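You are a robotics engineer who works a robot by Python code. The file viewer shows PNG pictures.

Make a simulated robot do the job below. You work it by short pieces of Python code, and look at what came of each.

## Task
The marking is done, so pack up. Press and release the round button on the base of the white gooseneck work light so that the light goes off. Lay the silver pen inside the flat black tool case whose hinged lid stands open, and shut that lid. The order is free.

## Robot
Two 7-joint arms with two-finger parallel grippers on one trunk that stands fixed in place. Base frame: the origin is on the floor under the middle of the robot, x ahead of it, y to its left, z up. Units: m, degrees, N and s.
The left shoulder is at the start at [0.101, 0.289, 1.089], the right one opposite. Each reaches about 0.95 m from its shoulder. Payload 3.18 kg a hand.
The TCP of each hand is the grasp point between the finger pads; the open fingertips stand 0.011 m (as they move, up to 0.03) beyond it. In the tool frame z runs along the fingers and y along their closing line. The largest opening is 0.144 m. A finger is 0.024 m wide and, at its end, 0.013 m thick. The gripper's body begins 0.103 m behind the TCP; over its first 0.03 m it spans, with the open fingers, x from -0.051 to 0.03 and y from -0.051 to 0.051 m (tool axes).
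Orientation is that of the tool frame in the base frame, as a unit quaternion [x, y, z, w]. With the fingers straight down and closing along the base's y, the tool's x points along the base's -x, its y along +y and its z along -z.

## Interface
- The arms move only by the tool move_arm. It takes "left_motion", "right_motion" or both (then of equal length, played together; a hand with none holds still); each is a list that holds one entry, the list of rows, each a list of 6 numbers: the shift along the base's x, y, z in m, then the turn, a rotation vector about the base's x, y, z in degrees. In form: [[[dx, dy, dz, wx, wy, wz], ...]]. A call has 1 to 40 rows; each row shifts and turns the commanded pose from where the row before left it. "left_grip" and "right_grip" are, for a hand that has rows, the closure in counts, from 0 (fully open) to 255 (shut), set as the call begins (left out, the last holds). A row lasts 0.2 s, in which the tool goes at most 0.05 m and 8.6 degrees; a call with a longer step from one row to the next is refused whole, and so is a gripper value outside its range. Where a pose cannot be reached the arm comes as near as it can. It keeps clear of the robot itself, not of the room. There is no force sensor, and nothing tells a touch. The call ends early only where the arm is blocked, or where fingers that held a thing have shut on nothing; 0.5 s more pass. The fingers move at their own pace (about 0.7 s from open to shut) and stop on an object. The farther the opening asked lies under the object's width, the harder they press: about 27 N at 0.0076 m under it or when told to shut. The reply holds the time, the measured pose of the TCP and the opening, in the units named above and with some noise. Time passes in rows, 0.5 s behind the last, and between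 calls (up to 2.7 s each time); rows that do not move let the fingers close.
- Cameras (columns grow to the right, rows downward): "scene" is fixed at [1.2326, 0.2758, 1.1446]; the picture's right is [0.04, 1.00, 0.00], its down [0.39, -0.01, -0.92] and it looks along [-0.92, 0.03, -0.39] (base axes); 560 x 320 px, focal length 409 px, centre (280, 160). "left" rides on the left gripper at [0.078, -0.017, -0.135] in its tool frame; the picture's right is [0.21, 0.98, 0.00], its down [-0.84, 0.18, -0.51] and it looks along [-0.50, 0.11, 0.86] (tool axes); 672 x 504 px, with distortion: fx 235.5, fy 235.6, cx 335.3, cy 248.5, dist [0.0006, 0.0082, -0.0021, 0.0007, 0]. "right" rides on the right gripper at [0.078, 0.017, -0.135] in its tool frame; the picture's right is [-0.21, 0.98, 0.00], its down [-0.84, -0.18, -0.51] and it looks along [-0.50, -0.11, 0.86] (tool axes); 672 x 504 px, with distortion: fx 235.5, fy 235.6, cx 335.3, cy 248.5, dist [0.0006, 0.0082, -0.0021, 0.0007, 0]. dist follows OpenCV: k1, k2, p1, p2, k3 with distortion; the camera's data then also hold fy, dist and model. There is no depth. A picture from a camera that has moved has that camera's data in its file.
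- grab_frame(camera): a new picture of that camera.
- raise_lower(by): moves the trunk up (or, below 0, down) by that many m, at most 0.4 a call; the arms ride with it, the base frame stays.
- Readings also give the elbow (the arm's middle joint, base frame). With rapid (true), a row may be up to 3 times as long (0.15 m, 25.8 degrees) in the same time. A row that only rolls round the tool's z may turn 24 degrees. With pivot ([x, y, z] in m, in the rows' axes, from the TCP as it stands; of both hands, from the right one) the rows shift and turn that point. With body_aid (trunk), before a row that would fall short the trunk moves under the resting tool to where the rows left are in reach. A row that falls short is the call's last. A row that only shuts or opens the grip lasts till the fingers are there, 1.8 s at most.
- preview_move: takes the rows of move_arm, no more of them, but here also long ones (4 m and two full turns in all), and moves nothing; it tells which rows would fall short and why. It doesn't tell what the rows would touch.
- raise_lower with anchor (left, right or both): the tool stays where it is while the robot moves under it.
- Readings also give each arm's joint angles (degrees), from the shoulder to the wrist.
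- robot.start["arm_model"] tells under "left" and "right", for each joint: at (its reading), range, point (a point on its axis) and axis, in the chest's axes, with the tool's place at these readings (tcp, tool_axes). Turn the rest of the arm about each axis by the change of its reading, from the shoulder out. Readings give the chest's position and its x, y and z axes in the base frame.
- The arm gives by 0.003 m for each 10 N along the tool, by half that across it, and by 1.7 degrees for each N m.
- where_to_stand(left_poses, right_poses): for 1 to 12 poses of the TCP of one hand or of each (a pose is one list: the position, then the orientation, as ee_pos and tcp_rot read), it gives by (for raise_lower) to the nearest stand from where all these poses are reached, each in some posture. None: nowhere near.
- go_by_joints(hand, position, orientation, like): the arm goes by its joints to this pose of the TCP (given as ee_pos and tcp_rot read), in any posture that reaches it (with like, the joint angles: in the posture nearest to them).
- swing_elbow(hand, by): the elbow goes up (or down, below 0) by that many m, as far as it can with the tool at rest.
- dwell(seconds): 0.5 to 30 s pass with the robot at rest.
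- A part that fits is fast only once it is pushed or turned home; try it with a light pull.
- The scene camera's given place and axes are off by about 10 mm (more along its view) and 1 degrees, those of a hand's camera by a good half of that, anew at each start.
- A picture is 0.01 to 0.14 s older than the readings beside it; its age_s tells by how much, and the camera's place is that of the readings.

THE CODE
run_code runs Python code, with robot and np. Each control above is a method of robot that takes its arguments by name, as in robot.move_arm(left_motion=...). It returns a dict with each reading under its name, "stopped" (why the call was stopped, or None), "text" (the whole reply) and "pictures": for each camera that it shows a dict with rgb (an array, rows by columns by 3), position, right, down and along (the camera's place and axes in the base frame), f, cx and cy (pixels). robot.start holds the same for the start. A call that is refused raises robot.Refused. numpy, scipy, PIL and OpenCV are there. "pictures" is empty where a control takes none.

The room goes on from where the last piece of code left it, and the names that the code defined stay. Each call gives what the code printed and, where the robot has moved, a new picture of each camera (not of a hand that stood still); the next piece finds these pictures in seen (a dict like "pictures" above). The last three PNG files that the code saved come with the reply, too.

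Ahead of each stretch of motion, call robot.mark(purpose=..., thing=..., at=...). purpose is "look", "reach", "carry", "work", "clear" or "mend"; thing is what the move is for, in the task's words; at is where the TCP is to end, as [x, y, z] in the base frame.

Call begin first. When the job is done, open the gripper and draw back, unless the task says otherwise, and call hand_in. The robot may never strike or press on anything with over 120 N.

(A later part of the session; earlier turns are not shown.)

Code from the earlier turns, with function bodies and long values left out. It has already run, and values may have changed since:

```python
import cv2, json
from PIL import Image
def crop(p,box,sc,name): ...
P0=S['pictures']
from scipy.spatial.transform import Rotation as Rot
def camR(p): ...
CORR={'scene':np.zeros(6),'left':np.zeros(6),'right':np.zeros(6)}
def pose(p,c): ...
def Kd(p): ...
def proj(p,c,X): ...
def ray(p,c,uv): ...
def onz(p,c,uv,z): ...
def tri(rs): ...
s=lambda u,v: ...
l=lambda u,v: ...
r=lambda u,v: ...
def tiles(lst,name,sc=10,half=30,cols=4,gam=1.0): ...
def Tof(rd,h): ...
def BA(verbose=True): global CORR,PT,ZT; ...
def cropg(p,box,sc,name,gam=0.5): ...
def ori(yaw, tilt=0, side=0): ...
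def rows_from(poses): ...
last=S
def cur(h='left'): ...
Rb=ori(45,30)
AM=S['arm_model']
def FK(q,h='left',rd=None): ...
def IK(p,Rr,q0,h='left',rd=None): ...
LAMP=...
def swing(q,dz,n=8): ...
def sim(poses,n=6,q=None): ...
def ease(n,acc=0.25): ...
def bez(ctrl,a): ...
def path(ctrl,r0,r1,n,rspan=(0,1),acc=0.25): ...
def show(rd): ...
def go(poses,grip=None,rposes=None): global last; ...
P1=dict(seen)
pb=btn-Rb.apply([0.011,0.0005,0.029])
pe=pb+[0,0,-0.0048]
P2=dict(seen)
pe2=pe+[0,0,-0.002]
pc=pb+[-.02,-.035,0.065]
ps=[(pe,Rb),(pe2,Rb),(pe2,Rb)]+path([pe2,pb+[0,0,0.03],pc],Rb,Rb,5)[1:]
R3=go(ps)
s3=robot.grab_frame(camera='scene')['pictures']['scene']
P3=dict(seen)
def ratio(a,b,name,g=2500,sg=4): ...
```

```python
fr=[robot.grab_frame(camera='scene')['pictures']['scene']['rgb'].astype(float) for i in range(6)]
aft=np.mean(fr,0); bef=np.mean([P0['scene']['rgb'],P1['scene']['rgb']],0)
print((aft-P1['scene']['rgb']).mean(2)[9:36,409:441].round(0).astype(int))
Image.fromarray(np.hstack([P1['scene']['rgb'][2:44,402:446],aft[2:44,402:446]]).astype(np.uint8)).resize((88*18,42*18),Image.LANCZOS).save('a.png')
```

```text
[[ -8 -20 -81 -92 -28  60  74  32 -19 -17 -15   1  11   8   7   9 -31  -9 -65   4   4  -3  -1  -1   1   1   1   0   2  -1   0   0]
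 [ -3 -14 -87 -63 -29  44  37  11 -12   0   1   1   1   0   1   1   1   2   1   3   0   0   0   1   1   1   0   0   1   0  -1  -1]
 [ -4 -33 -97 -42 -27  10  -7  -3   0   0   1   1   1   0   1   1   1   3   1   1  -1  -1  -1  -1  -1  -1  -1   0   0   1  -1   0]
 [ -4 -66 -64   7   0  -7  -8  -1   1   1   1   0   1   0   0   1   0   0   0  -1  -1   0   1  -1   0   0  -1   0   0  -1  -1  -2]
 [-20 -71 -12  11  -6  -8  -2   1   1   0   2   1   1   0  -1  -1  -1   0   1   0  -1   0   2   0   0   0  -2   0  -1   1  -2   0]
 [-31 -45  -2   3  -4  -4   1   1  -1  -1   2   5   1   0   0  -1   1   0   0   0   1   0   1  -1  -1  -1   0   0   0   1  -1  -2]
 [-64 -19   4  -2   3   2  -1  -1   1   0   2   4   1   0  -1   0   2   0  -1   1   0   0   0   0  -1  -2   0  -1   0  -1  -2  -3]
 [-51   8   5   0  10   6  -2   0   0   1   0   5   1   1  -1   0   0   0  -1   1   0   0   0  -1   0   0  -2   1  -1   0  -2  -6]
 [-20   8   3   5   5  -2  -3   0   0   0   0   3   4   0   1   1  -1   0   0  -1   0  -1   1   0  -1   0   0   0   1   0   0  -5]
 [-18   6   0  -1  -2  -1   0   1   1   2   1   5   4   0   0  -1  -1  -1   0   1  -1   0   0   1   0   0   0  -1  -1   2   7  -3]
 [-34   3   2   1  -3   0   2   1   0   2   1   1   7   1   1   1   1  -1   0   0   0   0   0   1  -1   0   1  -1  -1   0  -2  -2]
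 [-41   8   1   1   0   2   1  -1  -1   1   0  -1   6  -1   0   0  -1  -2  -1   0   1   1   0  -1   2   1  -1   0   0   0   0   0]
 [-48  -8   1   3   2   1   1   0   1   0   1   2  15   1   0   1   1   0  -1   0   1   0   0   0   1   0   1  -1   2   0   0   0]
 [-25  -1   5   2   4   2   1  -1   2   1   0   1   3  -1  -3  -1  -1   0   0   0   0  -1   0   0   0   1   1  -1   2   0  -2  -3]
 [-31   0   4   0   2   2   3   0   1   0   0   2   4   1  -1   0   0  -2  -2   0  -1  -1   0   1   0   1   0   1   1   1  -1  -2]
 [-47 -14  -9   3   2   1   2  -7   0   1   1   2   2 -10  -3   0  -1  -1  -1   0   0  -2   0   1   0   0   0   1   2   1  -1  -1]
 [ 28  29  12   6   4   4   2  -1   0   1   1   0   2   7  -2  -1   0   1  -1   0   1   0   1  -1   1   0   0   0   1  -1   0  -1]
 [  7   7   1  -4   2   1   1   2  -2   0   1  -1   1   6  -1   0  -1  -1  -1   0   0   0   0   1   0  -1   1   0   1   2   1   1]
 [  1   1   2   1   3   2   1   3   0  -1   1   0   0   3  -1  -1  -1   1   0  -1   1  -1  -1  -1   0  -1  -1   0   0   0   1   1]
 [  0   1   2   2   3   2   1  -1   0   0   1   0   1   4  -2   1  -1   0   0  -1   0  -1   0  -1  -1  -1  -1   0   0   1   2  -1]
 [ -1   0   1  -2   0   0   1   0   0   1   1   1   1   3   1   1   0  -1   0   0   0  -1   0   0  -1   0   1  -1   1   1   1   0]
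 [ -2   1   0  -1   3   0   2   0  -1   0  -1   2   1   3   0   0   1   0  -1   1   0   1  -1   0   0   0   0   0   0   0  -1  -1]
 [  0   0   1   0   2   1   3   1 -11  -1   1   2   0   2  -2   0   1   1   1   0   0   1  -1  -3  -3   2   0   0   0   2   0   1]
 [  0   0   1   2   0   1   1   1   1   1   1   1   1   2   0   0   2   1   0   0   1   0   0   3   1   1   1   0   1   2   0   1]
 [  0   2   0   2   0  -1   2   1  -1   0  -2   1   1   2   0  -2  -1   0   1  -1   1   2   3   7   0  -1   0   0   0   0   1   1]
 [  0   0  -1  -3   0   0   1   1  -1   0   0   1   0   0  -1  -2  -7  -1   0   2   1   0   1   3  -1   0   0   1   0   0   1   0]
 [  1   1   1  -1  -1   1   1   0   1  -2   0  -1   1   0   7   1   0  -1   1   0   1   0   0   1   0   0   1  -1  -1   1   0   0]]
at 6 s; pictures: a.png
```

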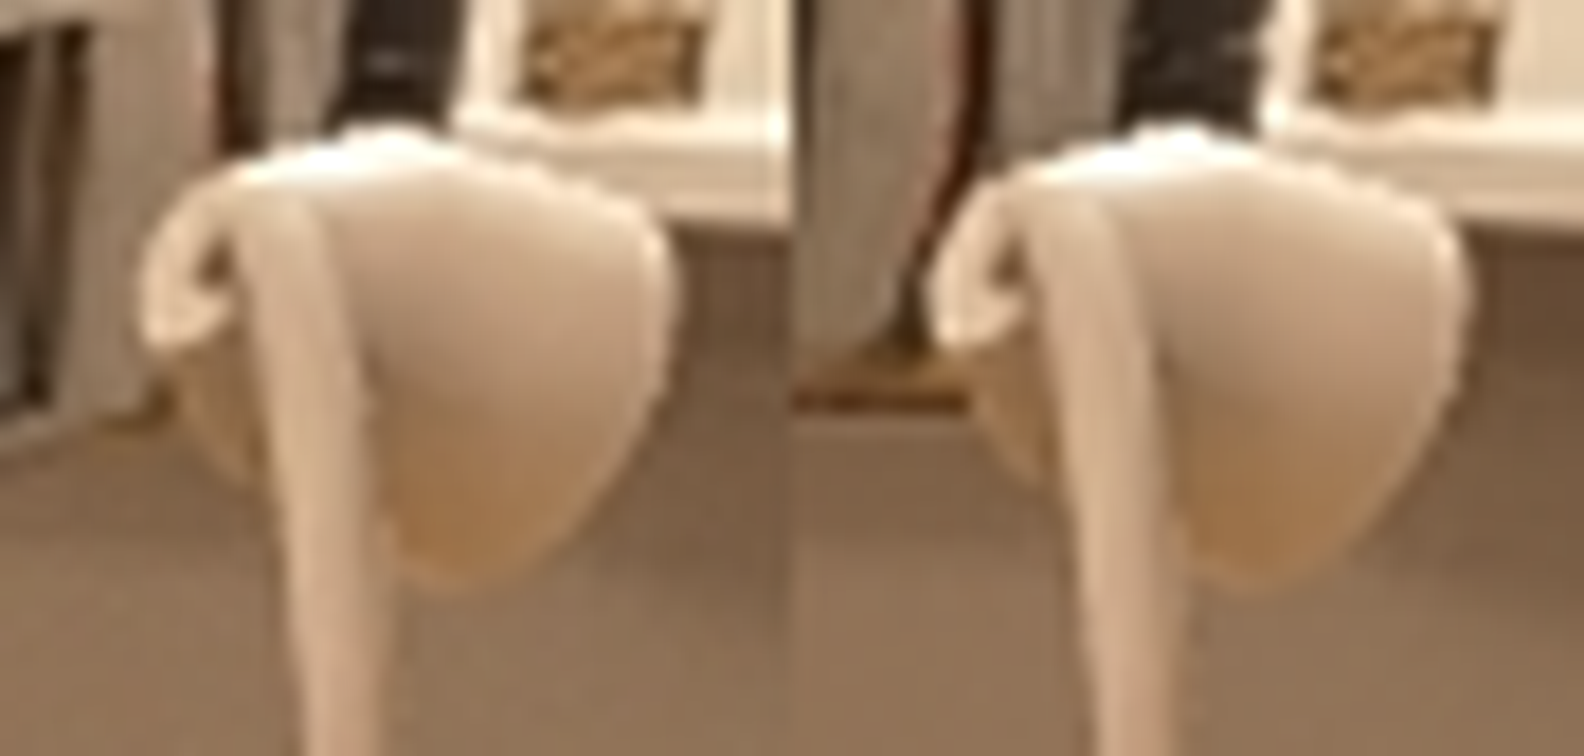

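```python
from scipy.optimize import minimize
t,R=Tof(R3,'left'); o,Rc=pose(P3['left'],CORR['left']); CT=R.T@(o-t); CR=R.T@Rc; print(CT,CR)
Hs=[np.array([.49,.567,1.08]),np.array([.42,.595,1.075])]
As=[np.array([-.155,.92,-.355]),np.array([-.55,.79,-.27])]
def lookinfo(q):
    P,R=FK(q); o=P[-1]+R@CT; Rc=R@CR; c=[];info=[]
    for H in Hs:
        x=Rc.T@(H-o); x=x/np.linalg.norm(x)
        c+=[1.25*x[2]-x[0],1.25*x[2]+x[0],0.36*x[2]-x[1]+0.1*max(x[0],0),0.9*x[2]+x[1]]
        d=(o-H)/np.linalg.norm(o-H)
        c+=[d@A-CA for A in As]; info.append((x[:2]/x[2]*235+[335,248],[round(d@A,2) for A in As]))
    seg=np.concatenate([np.linspace(P[i],P[j],12) for i,j in((1,3),(3,5),(5,7))]+[[o]])
    dm=np.linalg.norm(seg[:,None]-LAMP[None],axis=2).min()
    c+=[(dm-.12)*5,(o[2]-.84)*5,(P[-1][2]-.85)*5,(P[3][2]-.88)*5]
    return np.array(c),info,P,R,o
q3=np.array(last['left_joint angles']);rg=np.array(AM['left']['range'])+[5,-5]
P_,R_=FK(q3)
def cost(q):
    P,R=FK(q); return np.sum(((q-q3)/100)**2)*.3+np.sum((P[-1]-P_[-1])**2)*16+Rot.from_matrix(R@R_.T).magnitude()**2
rng=np.random.default_rng(0);sol={}
for CA in (0.55,0.7):
    best=None
    for i in range(5):
        so=minimize(lambda x:cost(x*57),(q3+rng.normal(0,20,7)).clip(rg[:,0],rg[:,1])/57,bounds=rg/57,constraints={'type':'ineq','fun':lambda x:lookinfo(x*57)[0]},method='SLSQP',options={'maxiter':80})
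        if so.success and (best is None or so.fun<best.fun): best=so
    q=best.x*57;c,info,P,R,o=lookinfo(q);sol[CA]=q;print(CA,best.fun,q.round(0),info,'\n',P[[3,5,7]],o,'\n',R,np.degrees(Rot.from_matrix(R@R_.T).magnitude()))
```

```text
[ 0.0701 -0.0207 -0.1312] [[ 0.2028 -0.8403 -0.5028]
 [ 0.9792  0.1768  0.0995]
 [ 0.0052 -0.5125  0.8587]]
0.55 1.560718108532519 [125. 125. -89. 109. 131. -90.  33.] [(array([ 64.4781, 311.2437]), [np.float64(0.55), np.float64(0.84)]), (array([ 41.25, 332.6 ]), [np.float64(0.56), np.float64(0.85)])] 
 [[-0.0716  0.6041  1.0222]
 [ 0.2182  0.7301  1.1406]
 [ 0.3772  0.6922  0.9502]] [0.248  0.6631 1.021 ] 
 [[-0.7312 -0.2518  0.6341]
 [-0.4364  0.887  -0.151 ]
 [-0.5244 -0.3871 -0.7584]] 36.45797758185091
0.7 2.406980864149956 [ 52. 131. -72. 108.  15.  31.  86.] [(array([102.96  , 287.6008]), [np.float64(0.7), np.float64(0.92)]), (array([ 41.25, 332.6 ]), [np.float64(0.76), np.float64(0.92)])] 
 [[-0.0249  0.5824  1.266 ]
 [ 0.2291  0.731   1.1009]
 [ 0.4463  0.7083  0.9772]] [0.2985 0.6837 0.9886] 
 [[-0.4994 -0.0399  0.8655]
 [-0.2345  0.9679 -0.0907]
 [-0.8341 -0.2483 -0.4927]] 50.06831218199187
at 6 s; pictures: none, as the robot has not moved
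```

```python
def top(p,c,x0,x1,y0,y1,res,z=0.75):
    xs=np.arange(x1,x0,-res);ys=np.arange(y1,y0,-res)
    G=np.stack(list(np.meshgrid(xs,ys,indexing='ij'))+[np.full((len(xs),len(ys)),z)],-1)
    uv=proj(p,c,G.reshape(-1,3)).reshape(len(xs),len(ys),2).astype(np.float32)
    return cv2.remap(p['rgb'],uv[...,0],uv[...,1],cv2.INTER_CUBIC)
ims=[top(P['left'],CORR['left'],.1,.7,.3,1.0,.001) for P in (P0,P1,P3)]+[top(P3['scene'],CORR['scene'],.1,.7,.3,1.0,.001)]
ims=[np.clip((i[...,0].astype(float)-np.median(i[...,0][i[...,0]>0]))*3.5+150,0,255).astype(np.uint8) for i in ims]
Image.fromarray(np.vstack([np.hstack(ims[:2]),np.hstack(ims[2:])])).save('a.png')
```

```text
at 6 s; pictures: a.png
```

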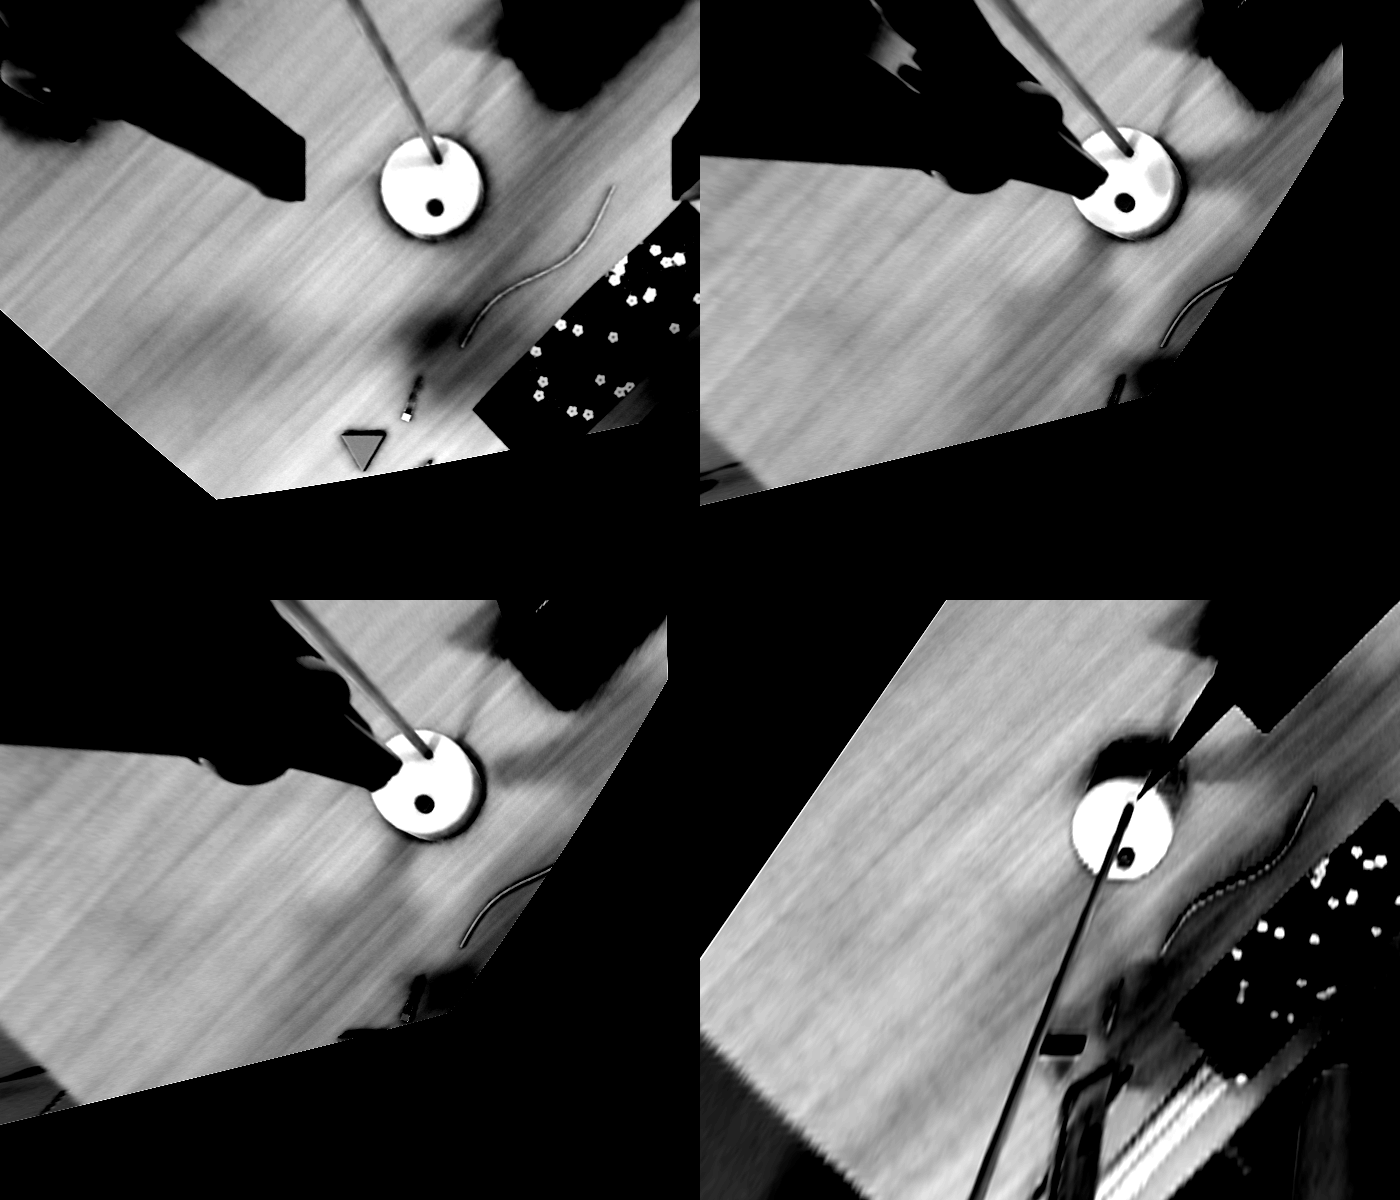

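```python
p0,r0=cur(); r0=Rb
Rl=Rot.from_matrix([[-0.4994,-0.0399,0.8655],[-0.2345,0.9679,-0.0907],[-0.8341,-0.2483,-0.4927]])
Rl=Rot.from_euler('y',-4,degrees=True)*Rl
W0=p0-r0.apply([0,0,.251]); W1=np.array([.195,.72,1.07])
wp=path([W0,[.33,.46,1.0],[.19,.58,.98],W1],r0,Rl,13,rspan=(0,.85))
ps=[(w+r.apply([0,0,.251]),r) for w,r in wp]
q=sim(ps,n=1); CA=.6; print(lookinfo(q)[1],np.linalg.norm(np.array(rows_from(ps)).reshape(-1,2,3),axis=2).max(0))
print([ (p+r.apply(CT))[2].round(3) for p,r in ps])
print(robot.preview_move(left_motion=[rows_from(ps)])['text'])
```

```text
[0.462 0.523 0.864] [  73.   93.  -61.  139.   92. -105.  125.] elb [0.113 0.654 1.099] wr [0.37  0.436 1.08 ] lamp 0.124 err 0.0
[0.464 0.526 0.853] [ 72.  96. -64. 139.  85. -98. 121.] elb [0.101 0.654 1.105] wr [0.361 0.442 1.066] lamp 0.127 err 0.0
[0.463 0.533 0.841] [ 71. 100. -68. 140.  74. -85. 116.] elb [0.077 0.652 1.118] wr [0.342 0.456 1.047] lamp 0.131 err 0.0
[0.458 0.546 0.833] [ 70. 106. -75. 141.  61. -69. 110.] elb [0.044 0.647 1.136] wr [0.316 0.479 1.028] lamp 0.134 err 0.0
[0.451 0.561 0.833] [ 72. 113. -81. 141.  49. -54. 104.] elb [0.01  0.637 1.152] wr [0.29  0.506 1.017] lamp 0.129 err 0.0
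[0.444 0.577 0.841] [ 74. 118. -86. 139.  40. -39.  97.] elb [-0.023  0.624  1.164] wr [0.265 0.536 1.012] lamp 0.125 err 0.0
[0.436 0.595 0.856] [ 74. 123. -89. 136.  34. -24.  90.] elb [-0.051  0.61   1.175] wr [0.242 0.568 1.012] lamp 0.123 err 0.0
[0.43  0.613 0.877] [ 73. 127. -90. 132.  29.  -9.  83.] elb [-0.068  0.597  1.19 ] wr [0.223 0.602 1.018] lamp 0.124 err 0.0
[0.426 0.631 0.904] [ 71. 130. -89. 127.  24.   6.  79.] elb [-0.076  0.587  1.204] wr [0.208 0.637 1.028] lamp 0.129 err 0.0
[0.424 0.65  0.935] [ 70. 132. -87. 121.  19.  19.  77.] elb [-0.078  0.582  1.214] wr [0.199 0.673 1.043] lamp 0.138 err 0.0
[0.421 0.676 0.949] [ 66. 132. -84. 117.  17.  25.  78.] elb [-0.071  0.58   1.227] wr [0.195 0.699 1.057] lamp 0.15 err 0.0
[0.42  0.692 0.959] [ 64. 132. -83. 114.  16.  28.  79.] elb [-0.066  0.58   1.234] wr [0.195 0.715 1.067] lamp 0.158 err 0.0
[0.42  0.697 0.962] [ 63. 132. -82. 112.  16.  30.  79.] elb [-0.064  0.58   1.236] wr [0.195 0.72  1.07 ] lamp 0.161 err 0.0
[(array([143.4508, 295.5689]), [np.float64(0.64), np.float64(0.87)]), (array([112.0274, 340.7625]), [np.float64(0.67), np.float64(0.86)])] [0.0363 6.3748]
[np.float64(0.947), np.float64(0.942), np.float64(0.928), np.float64(0.91), np.float64(0.894), np.float64(0.886), np.float64(0.885), np.float64(0.889), np.float64(0.9), np.float64(0.916), np.float64(0.936), np.float64(0.95), np.float64(0.96), np.float64(0.963)]
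every row is in reach
at 6 s; pictures: scene
```

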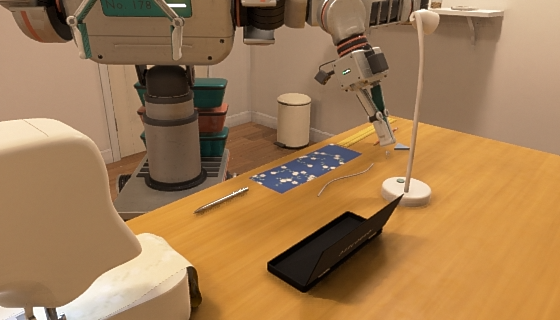

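```python
Rl2=Rot.from_euler('y',-4,degrees=True)*Rl
pl=np.array([.42,.68,.935])
ps=path([p0,[.44,.56,.865],[.425,.62,.875],pl],r0,Rl2,11,rspan=(0,.9))
q=sim(ps,n=1); print(lookinfo(q)[1]); mx=np.linalg.norm(np.array(rows_from(ps)).reshape(-1,2,3),axis=2).max(0); print(mx)
assert mx[1]<8.6 and 'every row' in robot.preview_move(left_motion=[rows_from(ps)])['text']
robot.mark(purpose='look',thing='white gooseneck work light, to see that it is off',at=[float(a) for a in pl])
R4=go(ps); pslook=ps
```

```text
[0.459 0.526 0.868] [  73.   95.  -61.  139.   92. -104.  124.] elb [0.106 0.654 1.103] wr [0.365 0.439 1.084] lamp 0.127 err 0.0
[0.454 0.537 0.868] [ 74. 100. -64. 141.  84. -93. 117.] elb [0.075 0.652 1.12 ] wr [0.345 0.454 1.078] lamp 0.129 err 0.0
[0.446 0.555 0.869] [ 76. 109. -71. 142.  73. -76. 107.] elb [0.025 0.643 1.141] wr [0.313 0.482 1.068] lamp 0.117 err 0.0
[0.439 0.576 0.873] [ 79. 117. -79. 142.  63. -58.  95.] elb [-0.022  0.627  1.154] wr [0.282 0.515 1.058] lamp 0.103 err 0.0
[0.434 0.596 0.879] [ 81. 123. -85. 139.  56. -41.  84.] elb [-0.058  0.61   1.16 ] wr [0.254 0.549 1.048] lamp 0.1 err 0.0
[0.429 0.616 0.888] [ 80. 128. -88. 135.  52. -23.  72.] elb [-0.079  0.596  1.171] wr [0.231 0.585 1.039] lamp 0.108 err 0.0
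[0.426 0.635 0.899] [ 75. 130. -89. 129.  46.  -4.  64.] elb [-0.081  0.588  1.193] wr [0.212 0.622 1.03 ] lamp 0.124 err 0.0
[0.423 0.653 0.911] [ 71. 130. -91. 123.  38.  13.  61.] elb [-0.077  0.587  1.204] wr [0.197 0.659 1.021] lamp 0.145 err 0.0
[0.421 0.668 0.924] [ 70. 130. -92. 117.  32.  26.  59.] elb [-0.072  0.589  1.204] wr [0.189 0.691 1.016] lamp 0.163 err 0.0
[0.42  0.677 0.932] [ 68. 130. -90. 116.  31.  28.  60.] elb [-0.069  0.588  1.212] wr [0.188 0.7   1.024] lamp 0.165 err 0.0
[0.42  0.68  0.935] [ 67. 130. -90. 115.  30.  29.  60.] elb [-0.068  0.587  1.215] wr [0.188 0.703 1.027] lamp 0.165 err 0.0
[(array([160.8093, 320.177 ]), [np.float64(0.6), np.float64(0.82)]), (array([136.4311, 378.7244]), [np.float64(0.6), np.float64(0.77)])]
[0.0221 7.4936]
{'stopped': None, 'time_s': 9.0, 'left_ee_pos': [0.4199, 0.6777, 0.9318], 'left_tcp_rot': [-0.073, 0.822, -0.104, 0.555], 'left_opening': 0.0, 'left_joint angles': [65.3, 129.9, -89.4, 115.6, 34.6, 29.9, 55.6], 'left_elbow': [-0.063, 0.5916, 1.2189], 'right_ee_pos': [0.493, 0.0476, 1.0252], 'right_tcp_rot': [-0.001, 1.0, 0.0, 0.0], 'right_opening': 0.1436, 'right_joint angles': [131.1, 3.9, -91.5, 87.5, -99.7, 111.7, -132.9], 'right_elbow': [0.4254, -0.2822, 1.2502], "left joints allow a turn about the tool's z of": [310.0, -150.0], 'trunk travel left (down, up)': [-0.173, 0.197], 'chest position': [0.0816, 0.0003, 1.093], 'chest axes': [[0.9693, 0.0, -0.246], [0.0, 1.0, 0.0], [0.246, 0.0, 0.9693]]}
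at 9 s; pictures: scene, left
```

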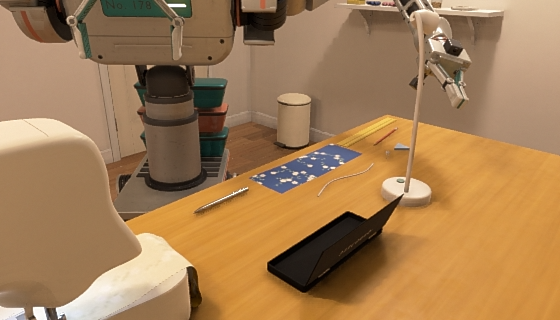

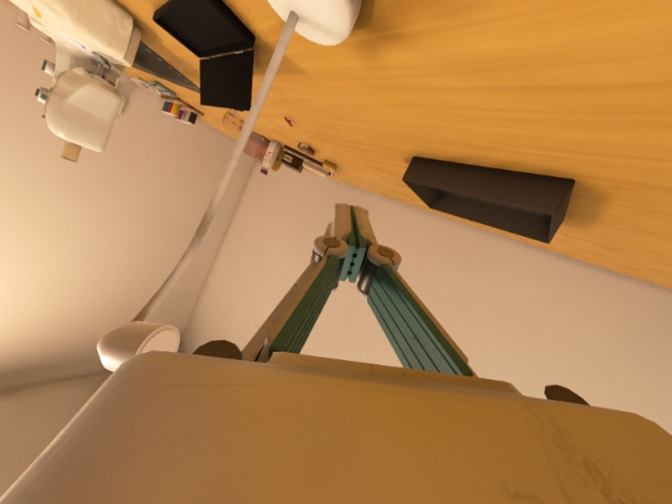

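```python
P4=dict(seen)
crop(P4['left'],(85,290,205,385),11,'a.png')
a=P4['left']['rgb'].astype(float); print(a[338:348,155:170].mean((0,1)),a[335:350,112:130].mean((0,1)),a[300:315,165:180].mean((0,1)),a[15:30,310:335].mean((0,1)))
print(tri([ray(P4['left'],CORR['left'],(158,348)),ray(P4['scene'],CORR['scene'],(430,22))]))
print(tri([ray(P4['left'],CORR['left'],(100,350)),ray(P4['scene'],CORR['scene'],(412,17))]))
```

```text
[210.8533 166.9933 126.3467] [144.8111 106.2407  72.2111] [173.9644 136.0089 102.9289] [242.328  212.7627 178.4373]
(array([0.4597, 0.5814, 1.0793]), [np.float64(0.0011767989706456341), np.float64(0.0011767989706460635)])
(array([0.4489, 0.5497, 1.0868]), [np.float64(0.0002024230847681515), np.float64(0.00020242308476808762)])
at 9 s; pictures: a.png
```

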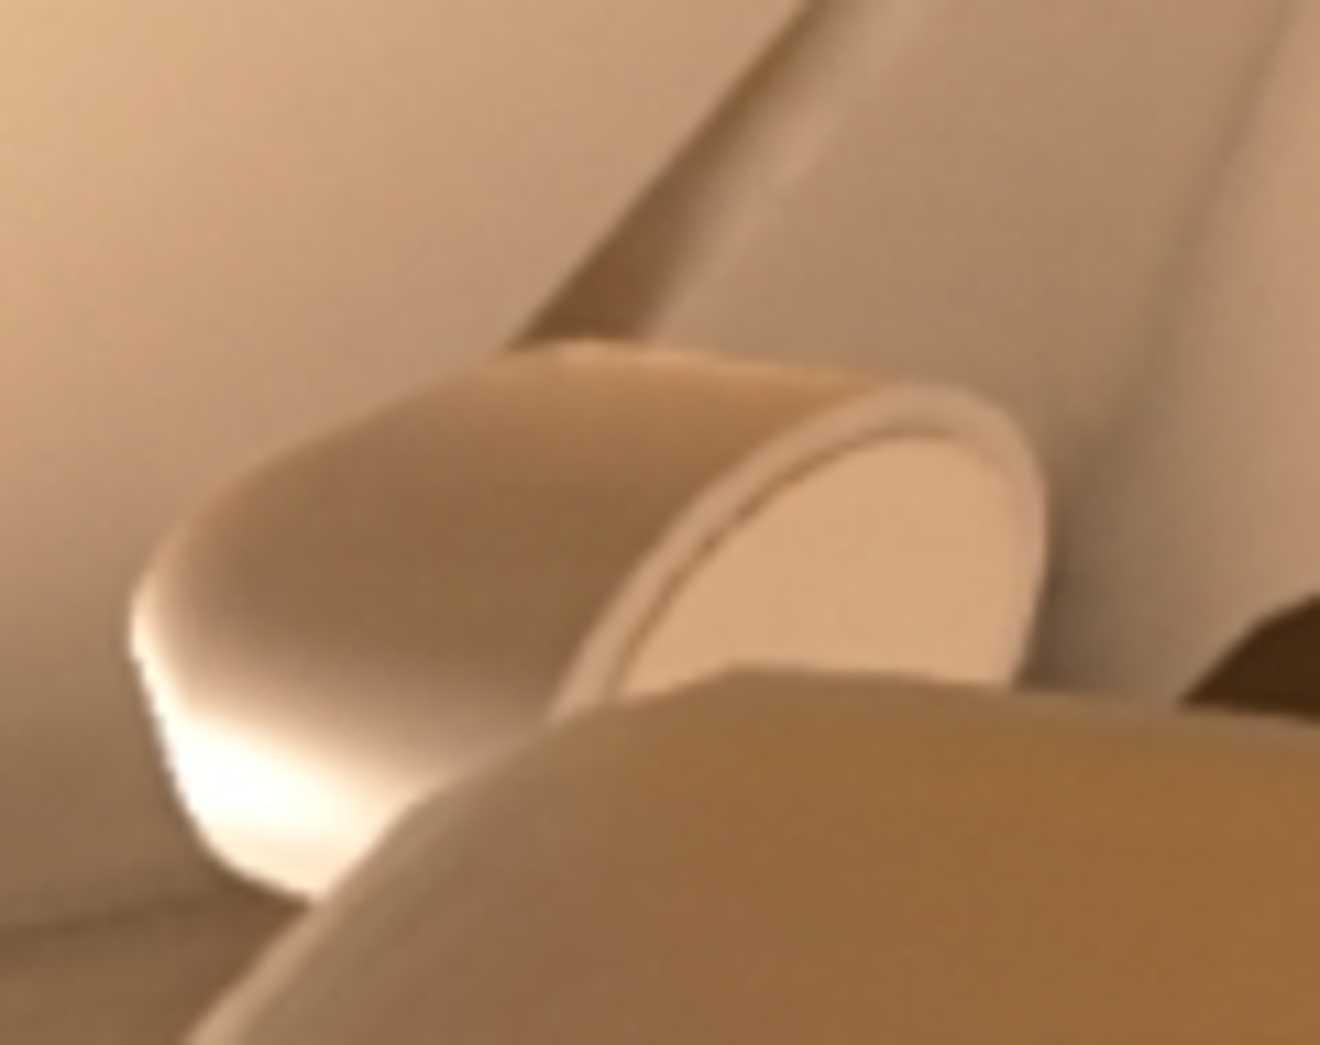

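```python
a=P4['left']['rgb']; print(a[322:336,168])
Image.fromarray(np.vstack([P['left']['rgb'][150:430,372:672] for P in (P1,P3)])).resize((600,1120),Image.BICUBIC).save('a.png')
LAMP=np.array([[.53,.557,z] for z in np.linspace(.77,.97,8)]+[[.52,.555,1.0],[.505,.553,1.04],[.48,.55,1.07],[.45,.56,1.087],[.46,.581,1.079]])
pen=(PT['pentip']+PT['penend'])/2; print(pen)
Rp=ori(-45); pa=np.array([pen[0],pen[1],0.865])
for like in ([135,20,-120,110,110,-70,50],[140,10,-120,110,100,-60,40],[60,25,-40,110,140,-150,80]):
    qa=IK(pa,Rp,np.array(like,float)); print(qa.round(0),FK(qa)[0][3])
    q4=np.array(last['left_joint angles'])
    for al in np.linspace(0,1,9):
        P,R=FK(q4*(1-al)+qa*al); seg=np.concatenate([np.linspace(P[i],P[j],12) for i,j in((1,3),(3,5),(5,7))])
        print('  ',P[3].round(2),P[5].round(2),P[7].round(2),np.linalg.norm(seg[:,None]-LAMP[None],axis=2).min().round(3))
```

```text
[[169 131  98]
 [167 129  96]
 [173 133 100]
 [187 147 112]
 [192 151 115]
 [188 146 110]
 [179 137 100]
 [176 133  96]
 [201 157 119]
 [210 166 126]
 [210 167 126]
 [210 167 126]
 [213 169 128]
 [212 169 128]]
[0.5343 0.199  0.7547]
[ 136.   34. -125.  112.  132.  -79.   43.] [0.3792 0.473  1.2372]
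   [-0.06  0.59  1.22] [0.19 0.7  1.02] [0.42 0.68 0.93] 0.164
   [-0.02  0.63  1.16] [0.25 0.67 0.97] [0.48 0.65 0.88] 0.101
   [0.03 0.65 1.11] [0.33 0.63 0.95] [0.55 0.58 0.83] 0.032
   [0.1  0.65 1.08] [0.4  0.57 0.94] [0.6  0.49 0.81] 0.036
   [0.18 0.65 1.07] [0.46 0.5  0.96] [0.62 0.4  0.8 ] 0.088
   [0.25 0.62 1.09] [0.51 0.42 0.99] [0.62 0.31 0.8 ] 0.09
   [0.31 0.58 1.13] [0.53 0.34 1.04] [0.6  0.24 0.82] 0.085
   [0.36 0.53 1.18] [0.54 0.27 1.08] [0.57 0.21 0.84] 0.12
   [0.38 0.47 1.24] [0.53 0.2  1.12] [0.53 0.2  0.86] 0.187
[ 140.   31. -131.  112.  134.  -73.   39.] [0.3745 0.4578 1.2619]
   [-0.06  0.59  1.22] [0.19 0.7  1.02] [0.42 0.68 0.93] 0.164
   [-0.02  0.63  1.16] [0.25 0.67 0.97] [0.49 0.64 0.88] 0.097
   [0.04 0.65 1.11] [0.33 0.62 0.94] [0.55 0.57 0.83] 0.025
   [0.11 0.65 1.08] [0.4  0.56 0.94] [0.6  0.48 0.81] 0.046
   [0.19 0.64 1.08] [0.47 0.49 0.96] [0.63 0.38 0.8 ] 0.093
   [0.26 0.62 1.1 ] [0.51 0.41 0.99] [0.63 0.29 0.81] 0.09
   [0.32 0.58 1.14] [0.53 0.34 1.04] [0.6  0.23 0.82] 0.089
   [0.36 0.52 1.2 ] [0.54 0.26 1.08] [0.57 0.2  0.84] 0.136
   [0.37 0.46 1.26] [0.53 0.2  1.12] [0.53 0.2  0.86] 0.214
[  80.   35.  -56.  112.  144. -155.   90.] [0.396  0.4739 0.9775]
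   [-0.06  0.59  1.22] [0.19 0.7  1.02] [0.42 0.68 0.93] 0.164
   [-0.01  0.63  1.18] [0.27 0.67 1.  ] [0.49 0.67 0.88] 0.117
   [0.05 0.65 1.13] [0.35 0.63 0.98] [0.54 0.62 0.83] 0.068
   [0.11 0.65 1.09] [0.41 0.57 0.98] [0.57 0.55 0.78] 0.011
   [0.17 0.65 1.06] [0.47 0.5  0.99] [0.58 0.46 0.76] 0.075
   [0.24 0.62 1.02] [0.51 0.42 1.01] [0.56 0.38 0.77] 0.104
   [0.3  0.58 1.  ] [0.53 0.35 1.04] [0.54 0.31 0.79] 0.117
   [0.35 0.53 0.99] [0.54 0.27 1.07] [0.53 0.25 0.82] 0.13
   [0.4  0.47 0.98] [0.53 0.2  1.12] [0.53 0.2  0.86] 0.146
at 9 s; pictures: a.png
```

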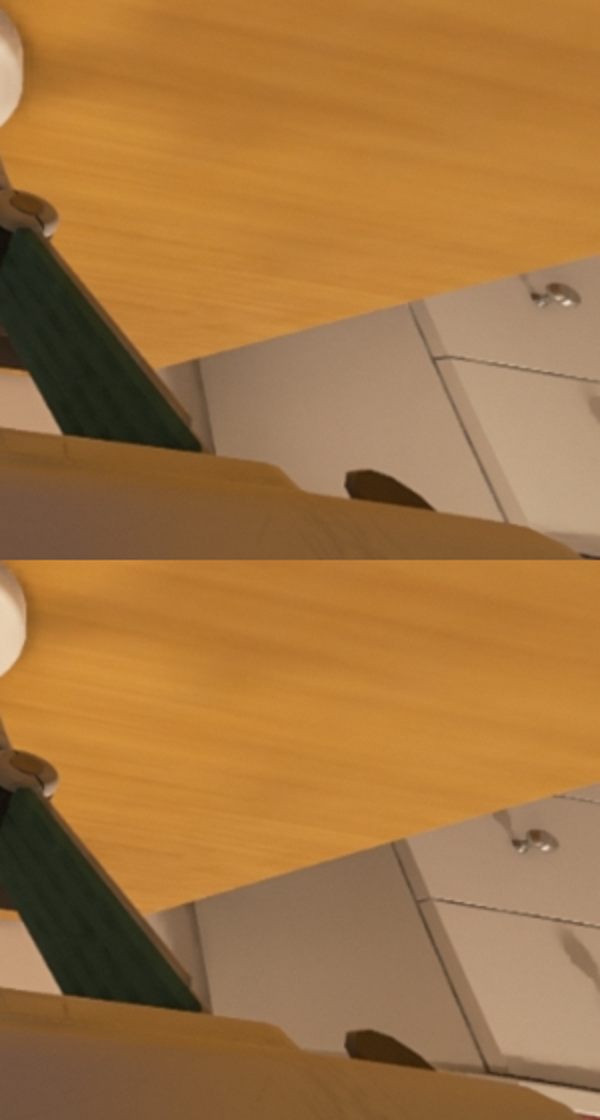

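```python
for P,(u,v) in ((P1,(540,350)),(P2,(550,360)),(P3,(535,340))): print(P['left']['rgb'][v-8:v+8,u-15:u+15].mean((0,1)))
p0,r0=cur()
def jsim(qa,qb):
    for al in np.linspace(0,1,7):
        P,R=FK(qa*(1-al)+qb*al); seg=np.concatenate([np.linspace(P[i],P[j],12) for i,j in((1,3),(3,5),(5,7))])
        print('  ',P[3].round(2),P[5].round(2),P[7].round(2),np.linalg.norm(seg[:,None]-LAMP[None],axis=2).min().round(3))
for ctrl,rs in (([p0,[.40,.55,.87],[.44,.32,.87],pa],(0,.95)),([p0,[.40,.55,.95],[.42,.32,.99],pa],(0,.95))):
    ps=path(ctrl,r0,Rp,16,rspan=rs); q=sim(ps,n=2); print(np.linalg.norm(np.array(rows_from(ps)).reshape(-1,2,3),axis=2).max(0))
```

```text
[168.0542 136.6479 109.0271]
[142.5646 112.7875  85.8875]
[145.1833 114.8208  87.3458]
[0.419 0.673 0.93 ] [ 65. 130. -89. 117.  35.  29.  55.] elb [-0.062  0.587  1.222] wr [0.188 0.697 1.023] lamp 0.259 err 0.0
[0.417 0.658 0.923] [ 63. 131. -88. 119.  34.  28.  55.] elb [-0.06   0.585  1.228] wr [0.19  0.687 1.025] lamp 0.253 err 0.0
[0.416 0.634 0.914] [ 60. 131. -86. 122.  33.  25.  56.] elb [-0.054  0.583  1.24 ] wr [0.196 0.668 1.03 ] lamp 0.242 err 0.0
[0.415 0.598 0.903] [ 55. 132. -81. 127.  32.  20.  57.] elb [-0.041  0.579  1.258] wr [0.208 0.64  1.039] lamp 0.223 err 0.0
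[0.417 0.556 0.894] [ 48. 133. -74. 132.  32.  14.  60.] elb [-0.019  0.576  1.28 ] wr [0.226 0.604 1.05 ] lamp 0.198 err 0.0
[0.421 0.515 0.887] [ 39. 134. -64. 137.  34.   7.  63.] elb [0.014 0.57  1.305] wr [0.249 0.566 1.062] lamp 0.175 err 0.0
[0.427 0.473 0.881] [ 29. 136. -52. 141.  37.   2.  67.] elb [0.059 0.559 1.331] wr [0.276 0.525 1.074] lamp 0.158 err 0.0
[0.435 0.432 0.877] [ 17. 141. -37. 143.  41.  -2.  71.] elb [0.115 0.534 1.359] wr [0.306 0.482 1.086] lamp 0.153 err 0.0
[0.445 0.39  0.873] [  7. 147. -24. 144.  67.  -4.  53.] elb [0.168 0.498 1.38 ] wr [0.338 0.436 1.095] lamp 0.156 err 0.0005
[0.458 0.35  0.871] [  1. 146.  -8. 141. 104. -17.  30.] elb [0.2   0.497 1.372] wr [0.376 0.389 1.105] lamp 0.173 err 0.0
[0.473 0.31  0.869] [ -7. 147.   6. 136. 116. -29.  29.] elb [0.242 0.484 1.363] wr [0.415 0.34  1.111] lamp 0.202 err 0.0
[0.49  0.271 0.868] [-17. 147.  21. 129. 125. -44.  31.] elb [0.287 0.478 1.339] wr [0.457 0.29  1.116] lamp 0.228 err 0.0
[0.508 0.239 0.866] [-28. 147.  35. 121. 131. -59.  34.] elb [0.33  0.472 1.306] wr [0.495 0.246 1.117] lamp 0.234 err 0.0
[0.522 0.216 0.866] [-36. 147.  45. 115. 134. -71.  37.] elb [0.361 0.468 1.272] wr [0.522 0.216 1.117] lamp 0.217 err 0.0
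[0.531 0.203 0.865] [-41. 147.  51. 113. 133. -75.  40.] elb [0.373 0.467 1.255] wr [0.531 0.203 1.116] lamp 0.204 err 0.0
[0.534 0.199 0.865] [-42. 147.  52. 112. 133. -76.  41.] elb [0.377 0.466 1.249] wr [0.534 0.199 1.116] lamp 0.199 err 0.0
[0.0425 7.541 ]
[0.419 0.672 0.933] [ 65. 131. -89. 117.  35.  29.  56.] elb [-0.063  0.586  1.224] wr [0.188 0.696 1.026] lamp 0.258 err 0.0
[0.417 0.656 0.935] [ 62. 132. -86. 119.  34.  28.  57.] elb [-0.061  0.58   1.237] wr [0.19  0.684 1.037] lamp 0.249 err 0.0
[0.415 0.629 0.939] [ 58. 135. -82. 123.  33.  26.  59.] elb [-0.056  0.57   1.261] wr [0.195 0.664 1.055] lamp 0.235 err 0.0
[0.413 0.591 0.944] [ 51. 138. -75. 129.  32.  23.  61.] elb [-0.042  0.555  1.294] wr [0.206 0.633 1.079] lamp 0.212 err 0.0
[0.414 0.548 0.948] [ 43. 142. -67. 134.  31.  20.  65.] elb [-0.019  0.534  1.331] wr [0.223 0.595 1.104] lamp 0.187 err 0.0
[0.417 0.504 0.952] [ 36. 147. -57. 139.  31.  17.  70.] elb [0.01  0.509 1.365] wr [0.245 0.555 1.127] lamp 0.168 err 0.0
[0.423 0.46  0.953] [ 35. 147. -47. 142.  -6.  13. 113.] elb [0.02  0.506 1.37 ] wr [0.271 0.513 1.146] lamp 0.158 err 0.0001
[0.431 0.417 0.951] [ 30. 147. -34. 144. -38.  16. 150.] elb [0.048 0.502 1.38 ] wr [0.302 0.468 1.16 ] lamp 0.157 err 0.0
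[0.441 0.375 0.947] [ 22. 147. -19. 143. -54.  21. 169.] elb [0.09  0.496 1.389] wr [0.336 0.421 1.17 ] lamp 0.167 err 0.0
[0.455 0.334 0.939] [ 12. 147.  -5. 139. -56.  29. 172.] elb [0.142 0.49  1.391] wr [0.376 0.38  1.174] lamp 0.189 err 0.0016
[0.471 0.295 0.927] [  1. 147.   8. 133. -58.  38. 172.] elb [0.201 0.483 1.381] wr [0.422 0.338 1.171] lamp 0.215 err 0.0034
[0.49  0.259 0.91 ] [-12. 147.  22. 126. -64.  50. 172.] elb [0.264 0.477 1.355] wr [0.469 0.293 1.161] lamp 0.247 err 0.0045
[0.508 0.231 0.892] [-25. 147.  36. 118. -73.  63. 172.] elb [0.321 0.472 1.315] wr [0.509 0.249 1.145] lamp 0.245 err 0.0043
[0.522 0.212 0.878] [-36. 147.  46. 113. -82.  74. 172.] elb [0.359 0.468 1.275] wr [0.534 0.218 1.13 ] lamp 0.22 err 0.0033
[0.531 0.202 0.868] [-41. 147.  51. 110. -86.  77. 172.] elb [0.374 0.467 1.253] wr [0.545 0.208 1.121] lamp 0.202 err 0.0038
[0.534 0.199 0.865] [-43. 147.  52. 109. -88.  78. 172.] elb [0.379 0.466 1.245] wr [0.549 0.204 1.117] lamp 0.196 err 0.0039
[0.0439 7.541 ]
at 9 s; pictures: none, as the robot has not moved
```

```python
pa=np.array([pen[0],pen[1],0.85])
qa=IK(pa,Rp,np.array([145,10,-135,110,120,-60,40.])); print(qa.round(0),FK(qa)[0][3])
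for pm,Rm in ((np.array([.44,.47,.88]),ori(20,32)),(np.array([.44,.45,.88]),ori(10,25)),(np.array([.44,.47,.87]),ori(30,30))):
    ps=path([p0,[.41,.57,.875],pm],r0,Rm,10); q=sim(ps,n=2); print(np.linalg.norm(np.array(rows_from(ps)).reshape(-1,2,3),axis=2).max(0))
    jsim(q,qa); print(robot.preview_move(left_motion=[rows_from(ps)])['text'])
sim([(pa,Rp),([.534,.199,.78],Rp),([.534,.199,.85],Rp),([.69,.38,.85],Rp),([.69,.38,.785],Rp),([.69,.38,.88],Rp),([.75,.44,.88],Rp),([.75,.44,.845],Rp)],q=qa)
```

```text
[ 144.   27. -138.  112.  135.  -64.   34.] [0.3744 0.4346 1.2819]
[0.419 0.673 0.929] [ 65. 130. -89. 117.  36.  28.  56.] elb [-0.064  0.586  1.221] wr [0.188 0.693 1.024] lamp 0.257 err 0.0
[0.418 0.657 0.921] [ 65. 131. -88. 121.  38.  21.  57.] elb [-0.067  0.583  1.226] wr [0.192 0.672 1.029] lamp 0.247 err 0.0
[0.417 0.631 0.91 ] [ 65. 132. -86. 128.  43.   9.  59.] elb [-0.07   0.579  1.229] wr [0.201 0.637 1.036] lamp 0.229 err 0.0
[0.418 0.604 0.9  ] [ 67. 132. -83. 134.  47.  -4.  63.] elb [-0.071  0.58   1.225] wr [0.213 0.6   1.045] lamp 0.21 err 0.0
[0.42  0.576 0.892] [ 67. 130. -80. 139.  51. -18.  70.] elb [-0.064  0.587  1.221] wr [0.228 0.563 1.054] lamp 0.193 err 0.0
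[0.423 0.548 0.885] [ 65. 127. -73. 143.  55. -32.  78.] elb [-0.044  0.598  1.219] wr [0.247 0.527 1.063] lamp 0.178 err 0.0
[0.428 0.52  0.881] [ 57. 123. -61. 144.  67. -41.  80.] elb [-0.006  0.609  1.228] wr [0.276 0.503 1.077] lamp 0.158 err 0.0059
[0.434 0.492 0.88 ] [ 47. 118. -46. 144.  79. -55.  86.] elb [0.039 0.622 1.225] wr [0.31  0.471 1.092] lamp 0.145 err 0.0091
[0.438 0.476 0.88 ] [ 39. 114. -34. 144.  86. -65.  92.] elb [0.071 0.629 1.217] wr [0.329 0.447 1.099] lamp 0.145 err 0.009
[0.44 0.47 0.88] [ 35. 113. -29. 144.  87. -68.  95.] elb [0.082 0.631 1.216] wr [0.334 0.438 1.101] lamp 0.148 err 0.0087
[0.0288 5.42  ]
   [0.08 0.63 1.22] [0.33 0.44 1.1 ] [0.45 0.47 0.88] 0.117
   [0.1  0.65 1.13] [0.36 0.45 1.07] [0.46 0.41 0.84] 0.144
   [0.16 0.65 1.06] [0.41 0.42 1.04] [0.48 0.32 0.82] 0.142
   [0.25 0.62 1.05] [0.45 0.35 1.03] [0.49 0.22 0.82] 0.131
   [0.33 0.57 1.09] [0.49 0.28 1.04] [0.48 0.16 0.82] 0.098
   [0.38 0.51 1.18] [0.51 0.22 1.06] [0.49 0.15 0.82] 0.128
   [0.37 0.43 1.28] [0.53 0.2  1.1 ] [0.53 0.2  0.85] 0.238
left hand would fall short: row 7, 8, 9 (row 7: joint 4 at its end (1 is at the shoulder); short by 0.021 m and 4.0 degrees; the last pose is in reach with the trunk moved by 0.05 m; with body_aid the robot looks for a place from which the rows are in reach)
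[0.419 0.672 0.929] [ 65. 130. -89. 117.  35.  28.  56.] elb [-0.063  0.587  1.223] wr [0.188 0.694 1.025] lamp 0.257 err 0.0
[0.418 0.655 0.921] [ 63. 131. -87. 121.  37.  22.  57.] elb [-0.061  0.583  1.232] wr [0.193 0.674 1.03 ] lamp 0.246 err 0.0
[0.417 0.626 0.909] [ 60. 132. -83. 127.  40.  13.  60.] elb [-0.056  0.579  1.246] wr [0.205 0.641 1.041] lamp 0.226 err 0.0
[0.418 0.597 0.898] [ 56. 133. -78. 132.  44.   3.  64.] elb [-0.044  0.577  1.26 ] wr [0.219 0.606 1.052] lamp 0.204 err 0.0
[0.42  0.567 0.89 ] [ 51. 133. -71. 137.  49.  -7.  69.] elb [-0.026  0.577  1.273] wr [0.238 0.571 1.063] lamp 0.183 err 0.0
[0.423 0.536 0.885] [ 45. 132. -61. 141.  55. -17.  74.] elb [0.002 0.578 1.288] wr [0.259 0.534 1.075] lamp 0.166 err 0.0
[0.428 0.505 0.881] [ 36. 131. -48. 144.  64. -26.  78.] elb [0.039 0.577 1.304] wr [0.284 0.498 1.086] lamp 0.154 err 0.0
[0.434 0.474 0.88 ] [ 24. 134. -33. 144.  75. -31.  80.] elb [0.088 0.564 1.328] wr [0.315 0.464 1.1  ] lamp 0.147 err 0.0017
[0.439 0.456 0.88 ] [ 17. 136. -24. 144.  81. -34.  83.] elb [0.117 0.551 1.342] wr [0.332 0.441 1.106] lamp 0.149 err 0.0011
[0.44 0.45 0.88] [ 15. 137. -22. 144.  83. -35.  84.] elb [0.127 0.546 1.346] wr [0.337 0.433 1.108] lamp 0.154 err 0.0006
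[0.0313 5.9381]
   [0.13 0.55 1.35] [0.34 0.43 1.11] [0.44 0.45 0.88] 0.139
   [0.06 0.62 1.24] [0.33 0.49 1.08] [0.45 0.47 0.86] 0.124
   [0.09 0.65 1.13] [0.36 0.49 1.02] [0.47 0.39 0.82] 0.129
   [0.18 0.64 1.06] [0.43 0.42 1.  ] [0.49 0.27 0.81] 0.14
   [0.29 0.6  1.07] [0.48 0.33 1.01] [0.49 0.17 0.81] 0.113
   [0.37 0.53 1.16] [0.51 0.24 1.05] [0.49 0.15 0.82] 0.109
   [0.37 0.43 1.28] [0.53 0.2  1.1 ] [0.53 0.2  0.85] 0.238
left hand would fall short: row 8 (row 8: joint 4 at its end (1 is at the shoulder); short by 0.012 m and 2.0 degrees; another posture of the arm reaches the last pose; with body_aid the robot looks for a place from which the rows are in reach)
[0.419 0.673 0.929] [ 66. 130. -89. 117.  36.  27.  56.] elb [-0.065  0.586  1.221] wr [0.188 0.692 1.024] lamp 0.257 err 0.0
[0.418 0.657 0.921] [ 66. 132. -88. 122.  40.  19.  57.] elb [-0.069  0.582  1.225] wr [0.192 0.669 1.029] lamp 0.246 err 0.0
[0.417 0.631 0.909] [ 68. 132. -86. 129.  45.   5.  60.] elb [-0.076  0.579  1.222] wr [0.202 0.63  1.038] lamp 0.226 err 0.0
[0.418 0.604 0.899] [ 70. 132. -84. 135.  49. -11.  67.] elb [-0.078  0.582  1.212] wr [0.216 0.59  1.047] lamp 0.206 err 0.0
[0.42  0.576 0.889] [ 71. 129. -80. 141.  52. -27.  76.] elb [-0.067  0.592  1.204] wr [0.233 0.551 1.055] lamp 0.189 err 0.0
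[0.423 0.548 0.882] [ 67. 124. -73. 144.  60. -41.  84.] elb [-0.038  0.606  1.204] wr [0.256 0.517 1.065] lamp 0.172 err 0.0023
[0.428 0.52  0.876] [ 60. 118. -60. 144.  73. -54.  89.] elb [0.006 0.622 1.204] wr [0.291 0.491 1.079] lamp 0.151 err 0.0081
[0.434 0.492 0.872] [ 51. 109. -44. 144.  85. -74. 101.] elb [0.061 0.64  1.18 ] wr [0.325 0.451 1.09 ] lamp 0.146 err 0.0092
[0.438 0.476 0.87 ] [ 44. 101. -33. 144.  92. -89. 110.] elb [0.097 0.649 1.147] wr [0.343 0.424 1.093] lamp 0.15 err 0.0076
[0.44 0.47 0.87] [ 41.  98. -28. 144.  94. -95. 113.] elb [0.11  0.651 1.133] wr [0.347 0.415 1.094] lamp 0.158 err 0.0067
[0.029  6.1851]
   [0.11 0.65 1.13] [0.35 0.42 1.09] [0.45 0.47 0.87] 0.12
   [0.15 0.65 1.07] [0.38 0.41 1.07] [0.46 0.39 0.83] 0.156
   [0.22 0.63 1.04] [0.42 0.37 1.05] [0.47 0.29 0.82] 0.146
   [0.29 0.6  1.05] [0.46 0.3  1.05] [0.47 0.2  0.82] 0.124
   [0.36 0.55 1.1 ] [0.49 0.24 1.05] [0.47 0.15 0.82] 0.091
   [0.39 0.5  1.19] [0.51 0.2  1.07] [0.49 0.15 0.82] 0.136
   [0.37 0.43 1.28] [0.53 0.2  1.1 ] [0.53 0.2  0.85] 0.238
left hand would fall short: row 6, 7, 8, 9 (row 6: joint 4 at its end (1 is at the shoulder); short by 0.006 m and 1.0 degrees; the last pose is in reach with the trunk moved by 0.05 m; with body_aid the robot looks for a place from which the rows are in reach)
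[0.534 0.199 0.78 ] [ 136.   25. -141.  112.  125.  -57.   36.] elb [0.402 0.423 1.246] wr [0.534 0.199 1.031] lamp 0.213 err 0.0
[0.534 0.199 0.85 ] [ 144.   27. -138.  112.  135.  -64.   34.] elb [0.374 0.435 1.282] wr [0.534 0.199 1.101] lamp 0.217 err 0.0
[0.69 0.38 0.85] [ 131.   36. -137.   74.  144.  -82.    2.] elb [0.387 0.484 1.206] wr [0.69  0.38  1.101] lamp 0.138 err 0.0
[0.69  0.38  0.785] [ 125.   35. -137.   74.  139.  -75.    0.] elb [0.399 0.482 1.174] wr [0.69  0.38  1.036] lamp 0.115 err 0.0
[0.69 0.38 0.88] [ 134.   36. -137.   74.  147.  -85.    3.] elb [0.381 0.483 1.22 ] wr [0.69  0.38  1.131] lamp 0.12 err 0.0
[0.75 0.44 0.88] [ 124.   30. -133.   47.  154.  -95.  -10.] elb [0.416 0.453 1.176] wr [0.75  0.44  1.131] lamp 0.138 err 0.0
[0.75  0.44  0.845] [ 121.   30. -133.   47.  152.  -91.  -11.] elb [0.419 0.454 1.16 ] wr [0.75  0.44  1.096] lamp 0.126 err 0.0
at 9 s; pictures: scene
```

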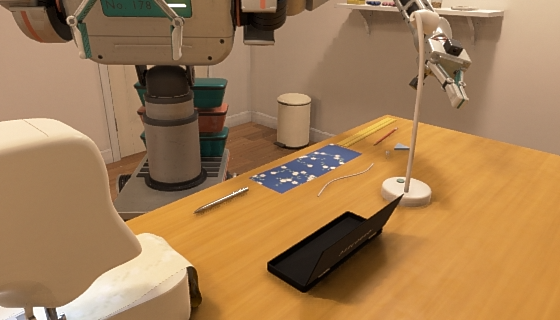

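```python
q4=np.array(last['left_joint angles'])
def clear(P):
    d=lambda s:np.linalg.norm(s[:,None]-LAMP[None],axis=2).min()
    return d(np.concatenate([np.linspace(P[1],P[3],8),np.linspace(P[3],P[5],10)])), d(np.linspace(P[5],P[5]+(P[7]-P[5])*1.12,8))
def cons(x):
    qm=x*57;c=[]
    for al in np.linspace(.1,1,10):
        P,R=FK(q4*(1-al)+qm*al);a,b=clear(P);c+=[a-.135,b-.09,P[7][2]-.86]
    c+=[P[3][2]-1.29,P[5][1]-.30,P[7][1]-.27]
    return np.array(c)*10
def cost(x):
    P,R=FK(x*57); return np.sum((P[7]-[.49,.29,.89])**2)*60+(Rot.from_matrix(R)*ori(-35,5).inv()).magnitude()**2
so=minimize(cost,np.array([145,40,-135,135,130,-55,50])/57,bounds=rg/57,constraints={'type':'ineq','fun':cons},method='SLSQP',options={'maxiter':100})
qm=so.x*57;print(so.success,so.fun,qm.round(0)); P,R=FK(qm);print(P[[3,5,7]],R)
for al in np.linspace(0,1,11):
    P,R=FK(q4*(1-al)+qm*al);print(P[3].round(2),P[5].round(2),P[7].round(3),np.round(clear(P),3),R[:,2].round(2))
pm=P[7];Rm=Rot.from_matrix(R)
sim([(pm,Rm),(pa,Rp),([.534,.199,.78],Rp),([.534,.199,.85],Rp),([.70,.37,.85],Rp),([.70,.37,.785],Rp),([.70,.37,.88],Rp),([.77,.42,.88],Rp),([.77,.42,.845],Rp)],q=qm)
```

```text
False 3.7632322534119056 [ 150.   41. -136.  139.  159.  -62.   23.]
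[[0.3179 0.51   1.2819]
 [0.3991 0.2299 1.1121]
 [0.2894 0.1645 0.8961]] [[-0.6046  0.6659 -0.4371]
 [ 0.7938  0.5493 -0.2611]
 [ 0.0662 -0.5048 -0.8607]]
[-0.06  0.59  1.22] [0.19 0.7  1.02] [0.42  0.678 0.931] [0.303 0.144] [ 0.93 -0.09 -0.36]
[-0.04  0.62  1.17] [0.24 0.67 0.98] [0.472 0.633 0.897] [0.258 0.078] [ 0.94 -0.13 -0.33]
[-0.    0.64  1.12] [0.29 0.62 0.96] [0.521 0.565 0.872] [0.212 0.02 ] [ 0.92 -0.22 -0.34]
[0.05 0.65 1.09] [0.34 0.57 0.95] [0.558 0.479 0.859] [0.173 0.063] [ 0.86 -0.35 -0.37]
[0.1  0.65 1.08] [0.38 0.51 0.96] [0.574 0.382 0.858] [0.148 0.122] [ 0.76 -0.5  -0.42]
[0.16 0.65 1.08] [0.42 0.45 0.98] [0.564 0.288 0.865] [0.139 0.147] [ 0.59 -0.65 -0.48]
[0.21 0.64 1.1 ] [0.43 0.39 1.01] [0.528 0.208 0.873] [0.133 0.174] [ 0.38 -0.74 -0.56]
[0.26 0.62 1.13] [0.44 0.34 1.04] [0.473 0.154 0.88 ] [0.13  0.215] [ 0.14 -0.75 -0.65]
[0.29 0.59 1.17] [0.43 0.3  1.07] [0.409 0.131 0.883] [0.141 0.259] [-0.09 -0.66 -0.75]
[0.31 0.55 1.23] [0.42 0.26 1.09] [0.345 0.137 0.887] [0.174 0.299] [-0.29 -0.48 -0.83]
[0.32 0.51 1.28] [0.4  0.23 1.11] [0.289 0.164 0.896] [0.224 0.333] [-0.44 -0.26 -0.86]
[0.534 0.199 0.85 ] [ 147.   23. -143.  112.  138.  -59.   29.] elb [0.37  0.414 1.302] wr [0.534 0.199 1.101] lamp 0.229 err 0.0
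[0.534 0.199 0.78 ] [ 139.   20. -146.  112.  128.  -50.   31.] elb [0.4   0.4   1.267] wr [0.534 0.199 1.031] lamp 0.241 err 0.0
[0.534 0.199 0.85 ] [ 147.   23. -143.  112.  138.  -59.   29.] elb [0.369 0.414 1.302] wr [0.534 0.199 1.101] lamp 0.244 err 0.0
[0.7  0.37 0.85] [ 132.   32. -142.   72.  149.  -79.   -1.] elb [0.396 0.463 1.215] wr [0.7   0.37  1.101] lamp 0.157 err 0.0
[0.7   0.37  0.785] [ 126.   31. -142.   71.  144.  -72.   -3.] elb [0.41  0.46  1.182] wr [0.7   0.37  1.036] lamp 0.135 err 0.0
[0.7  0.37 0.88] [ 135.   31. -141.   71.  151.  -83.   -0.] elb [0.39  0.462 1.229] wr [0.7   0.37  1.131] lamp 0.14 err 0.0
[0.77 0.42 0.88] [ 121.   24. -137.   38.  161.  -97.  -12.] elb [0.434 0.417 1.166] wr [0.77  0.42  1.131] lamp 0.16 err 0.0
[0.77  0.42  0.845] [ 119.   24. -137.   38.  159.  -92.  -14.] elb [0.437 0.419 1.15 ] wr [0.77  0.42  1.096] lamp 0.15 err 0.0
at 9 s; pictures: none, as the robot has not moved
```

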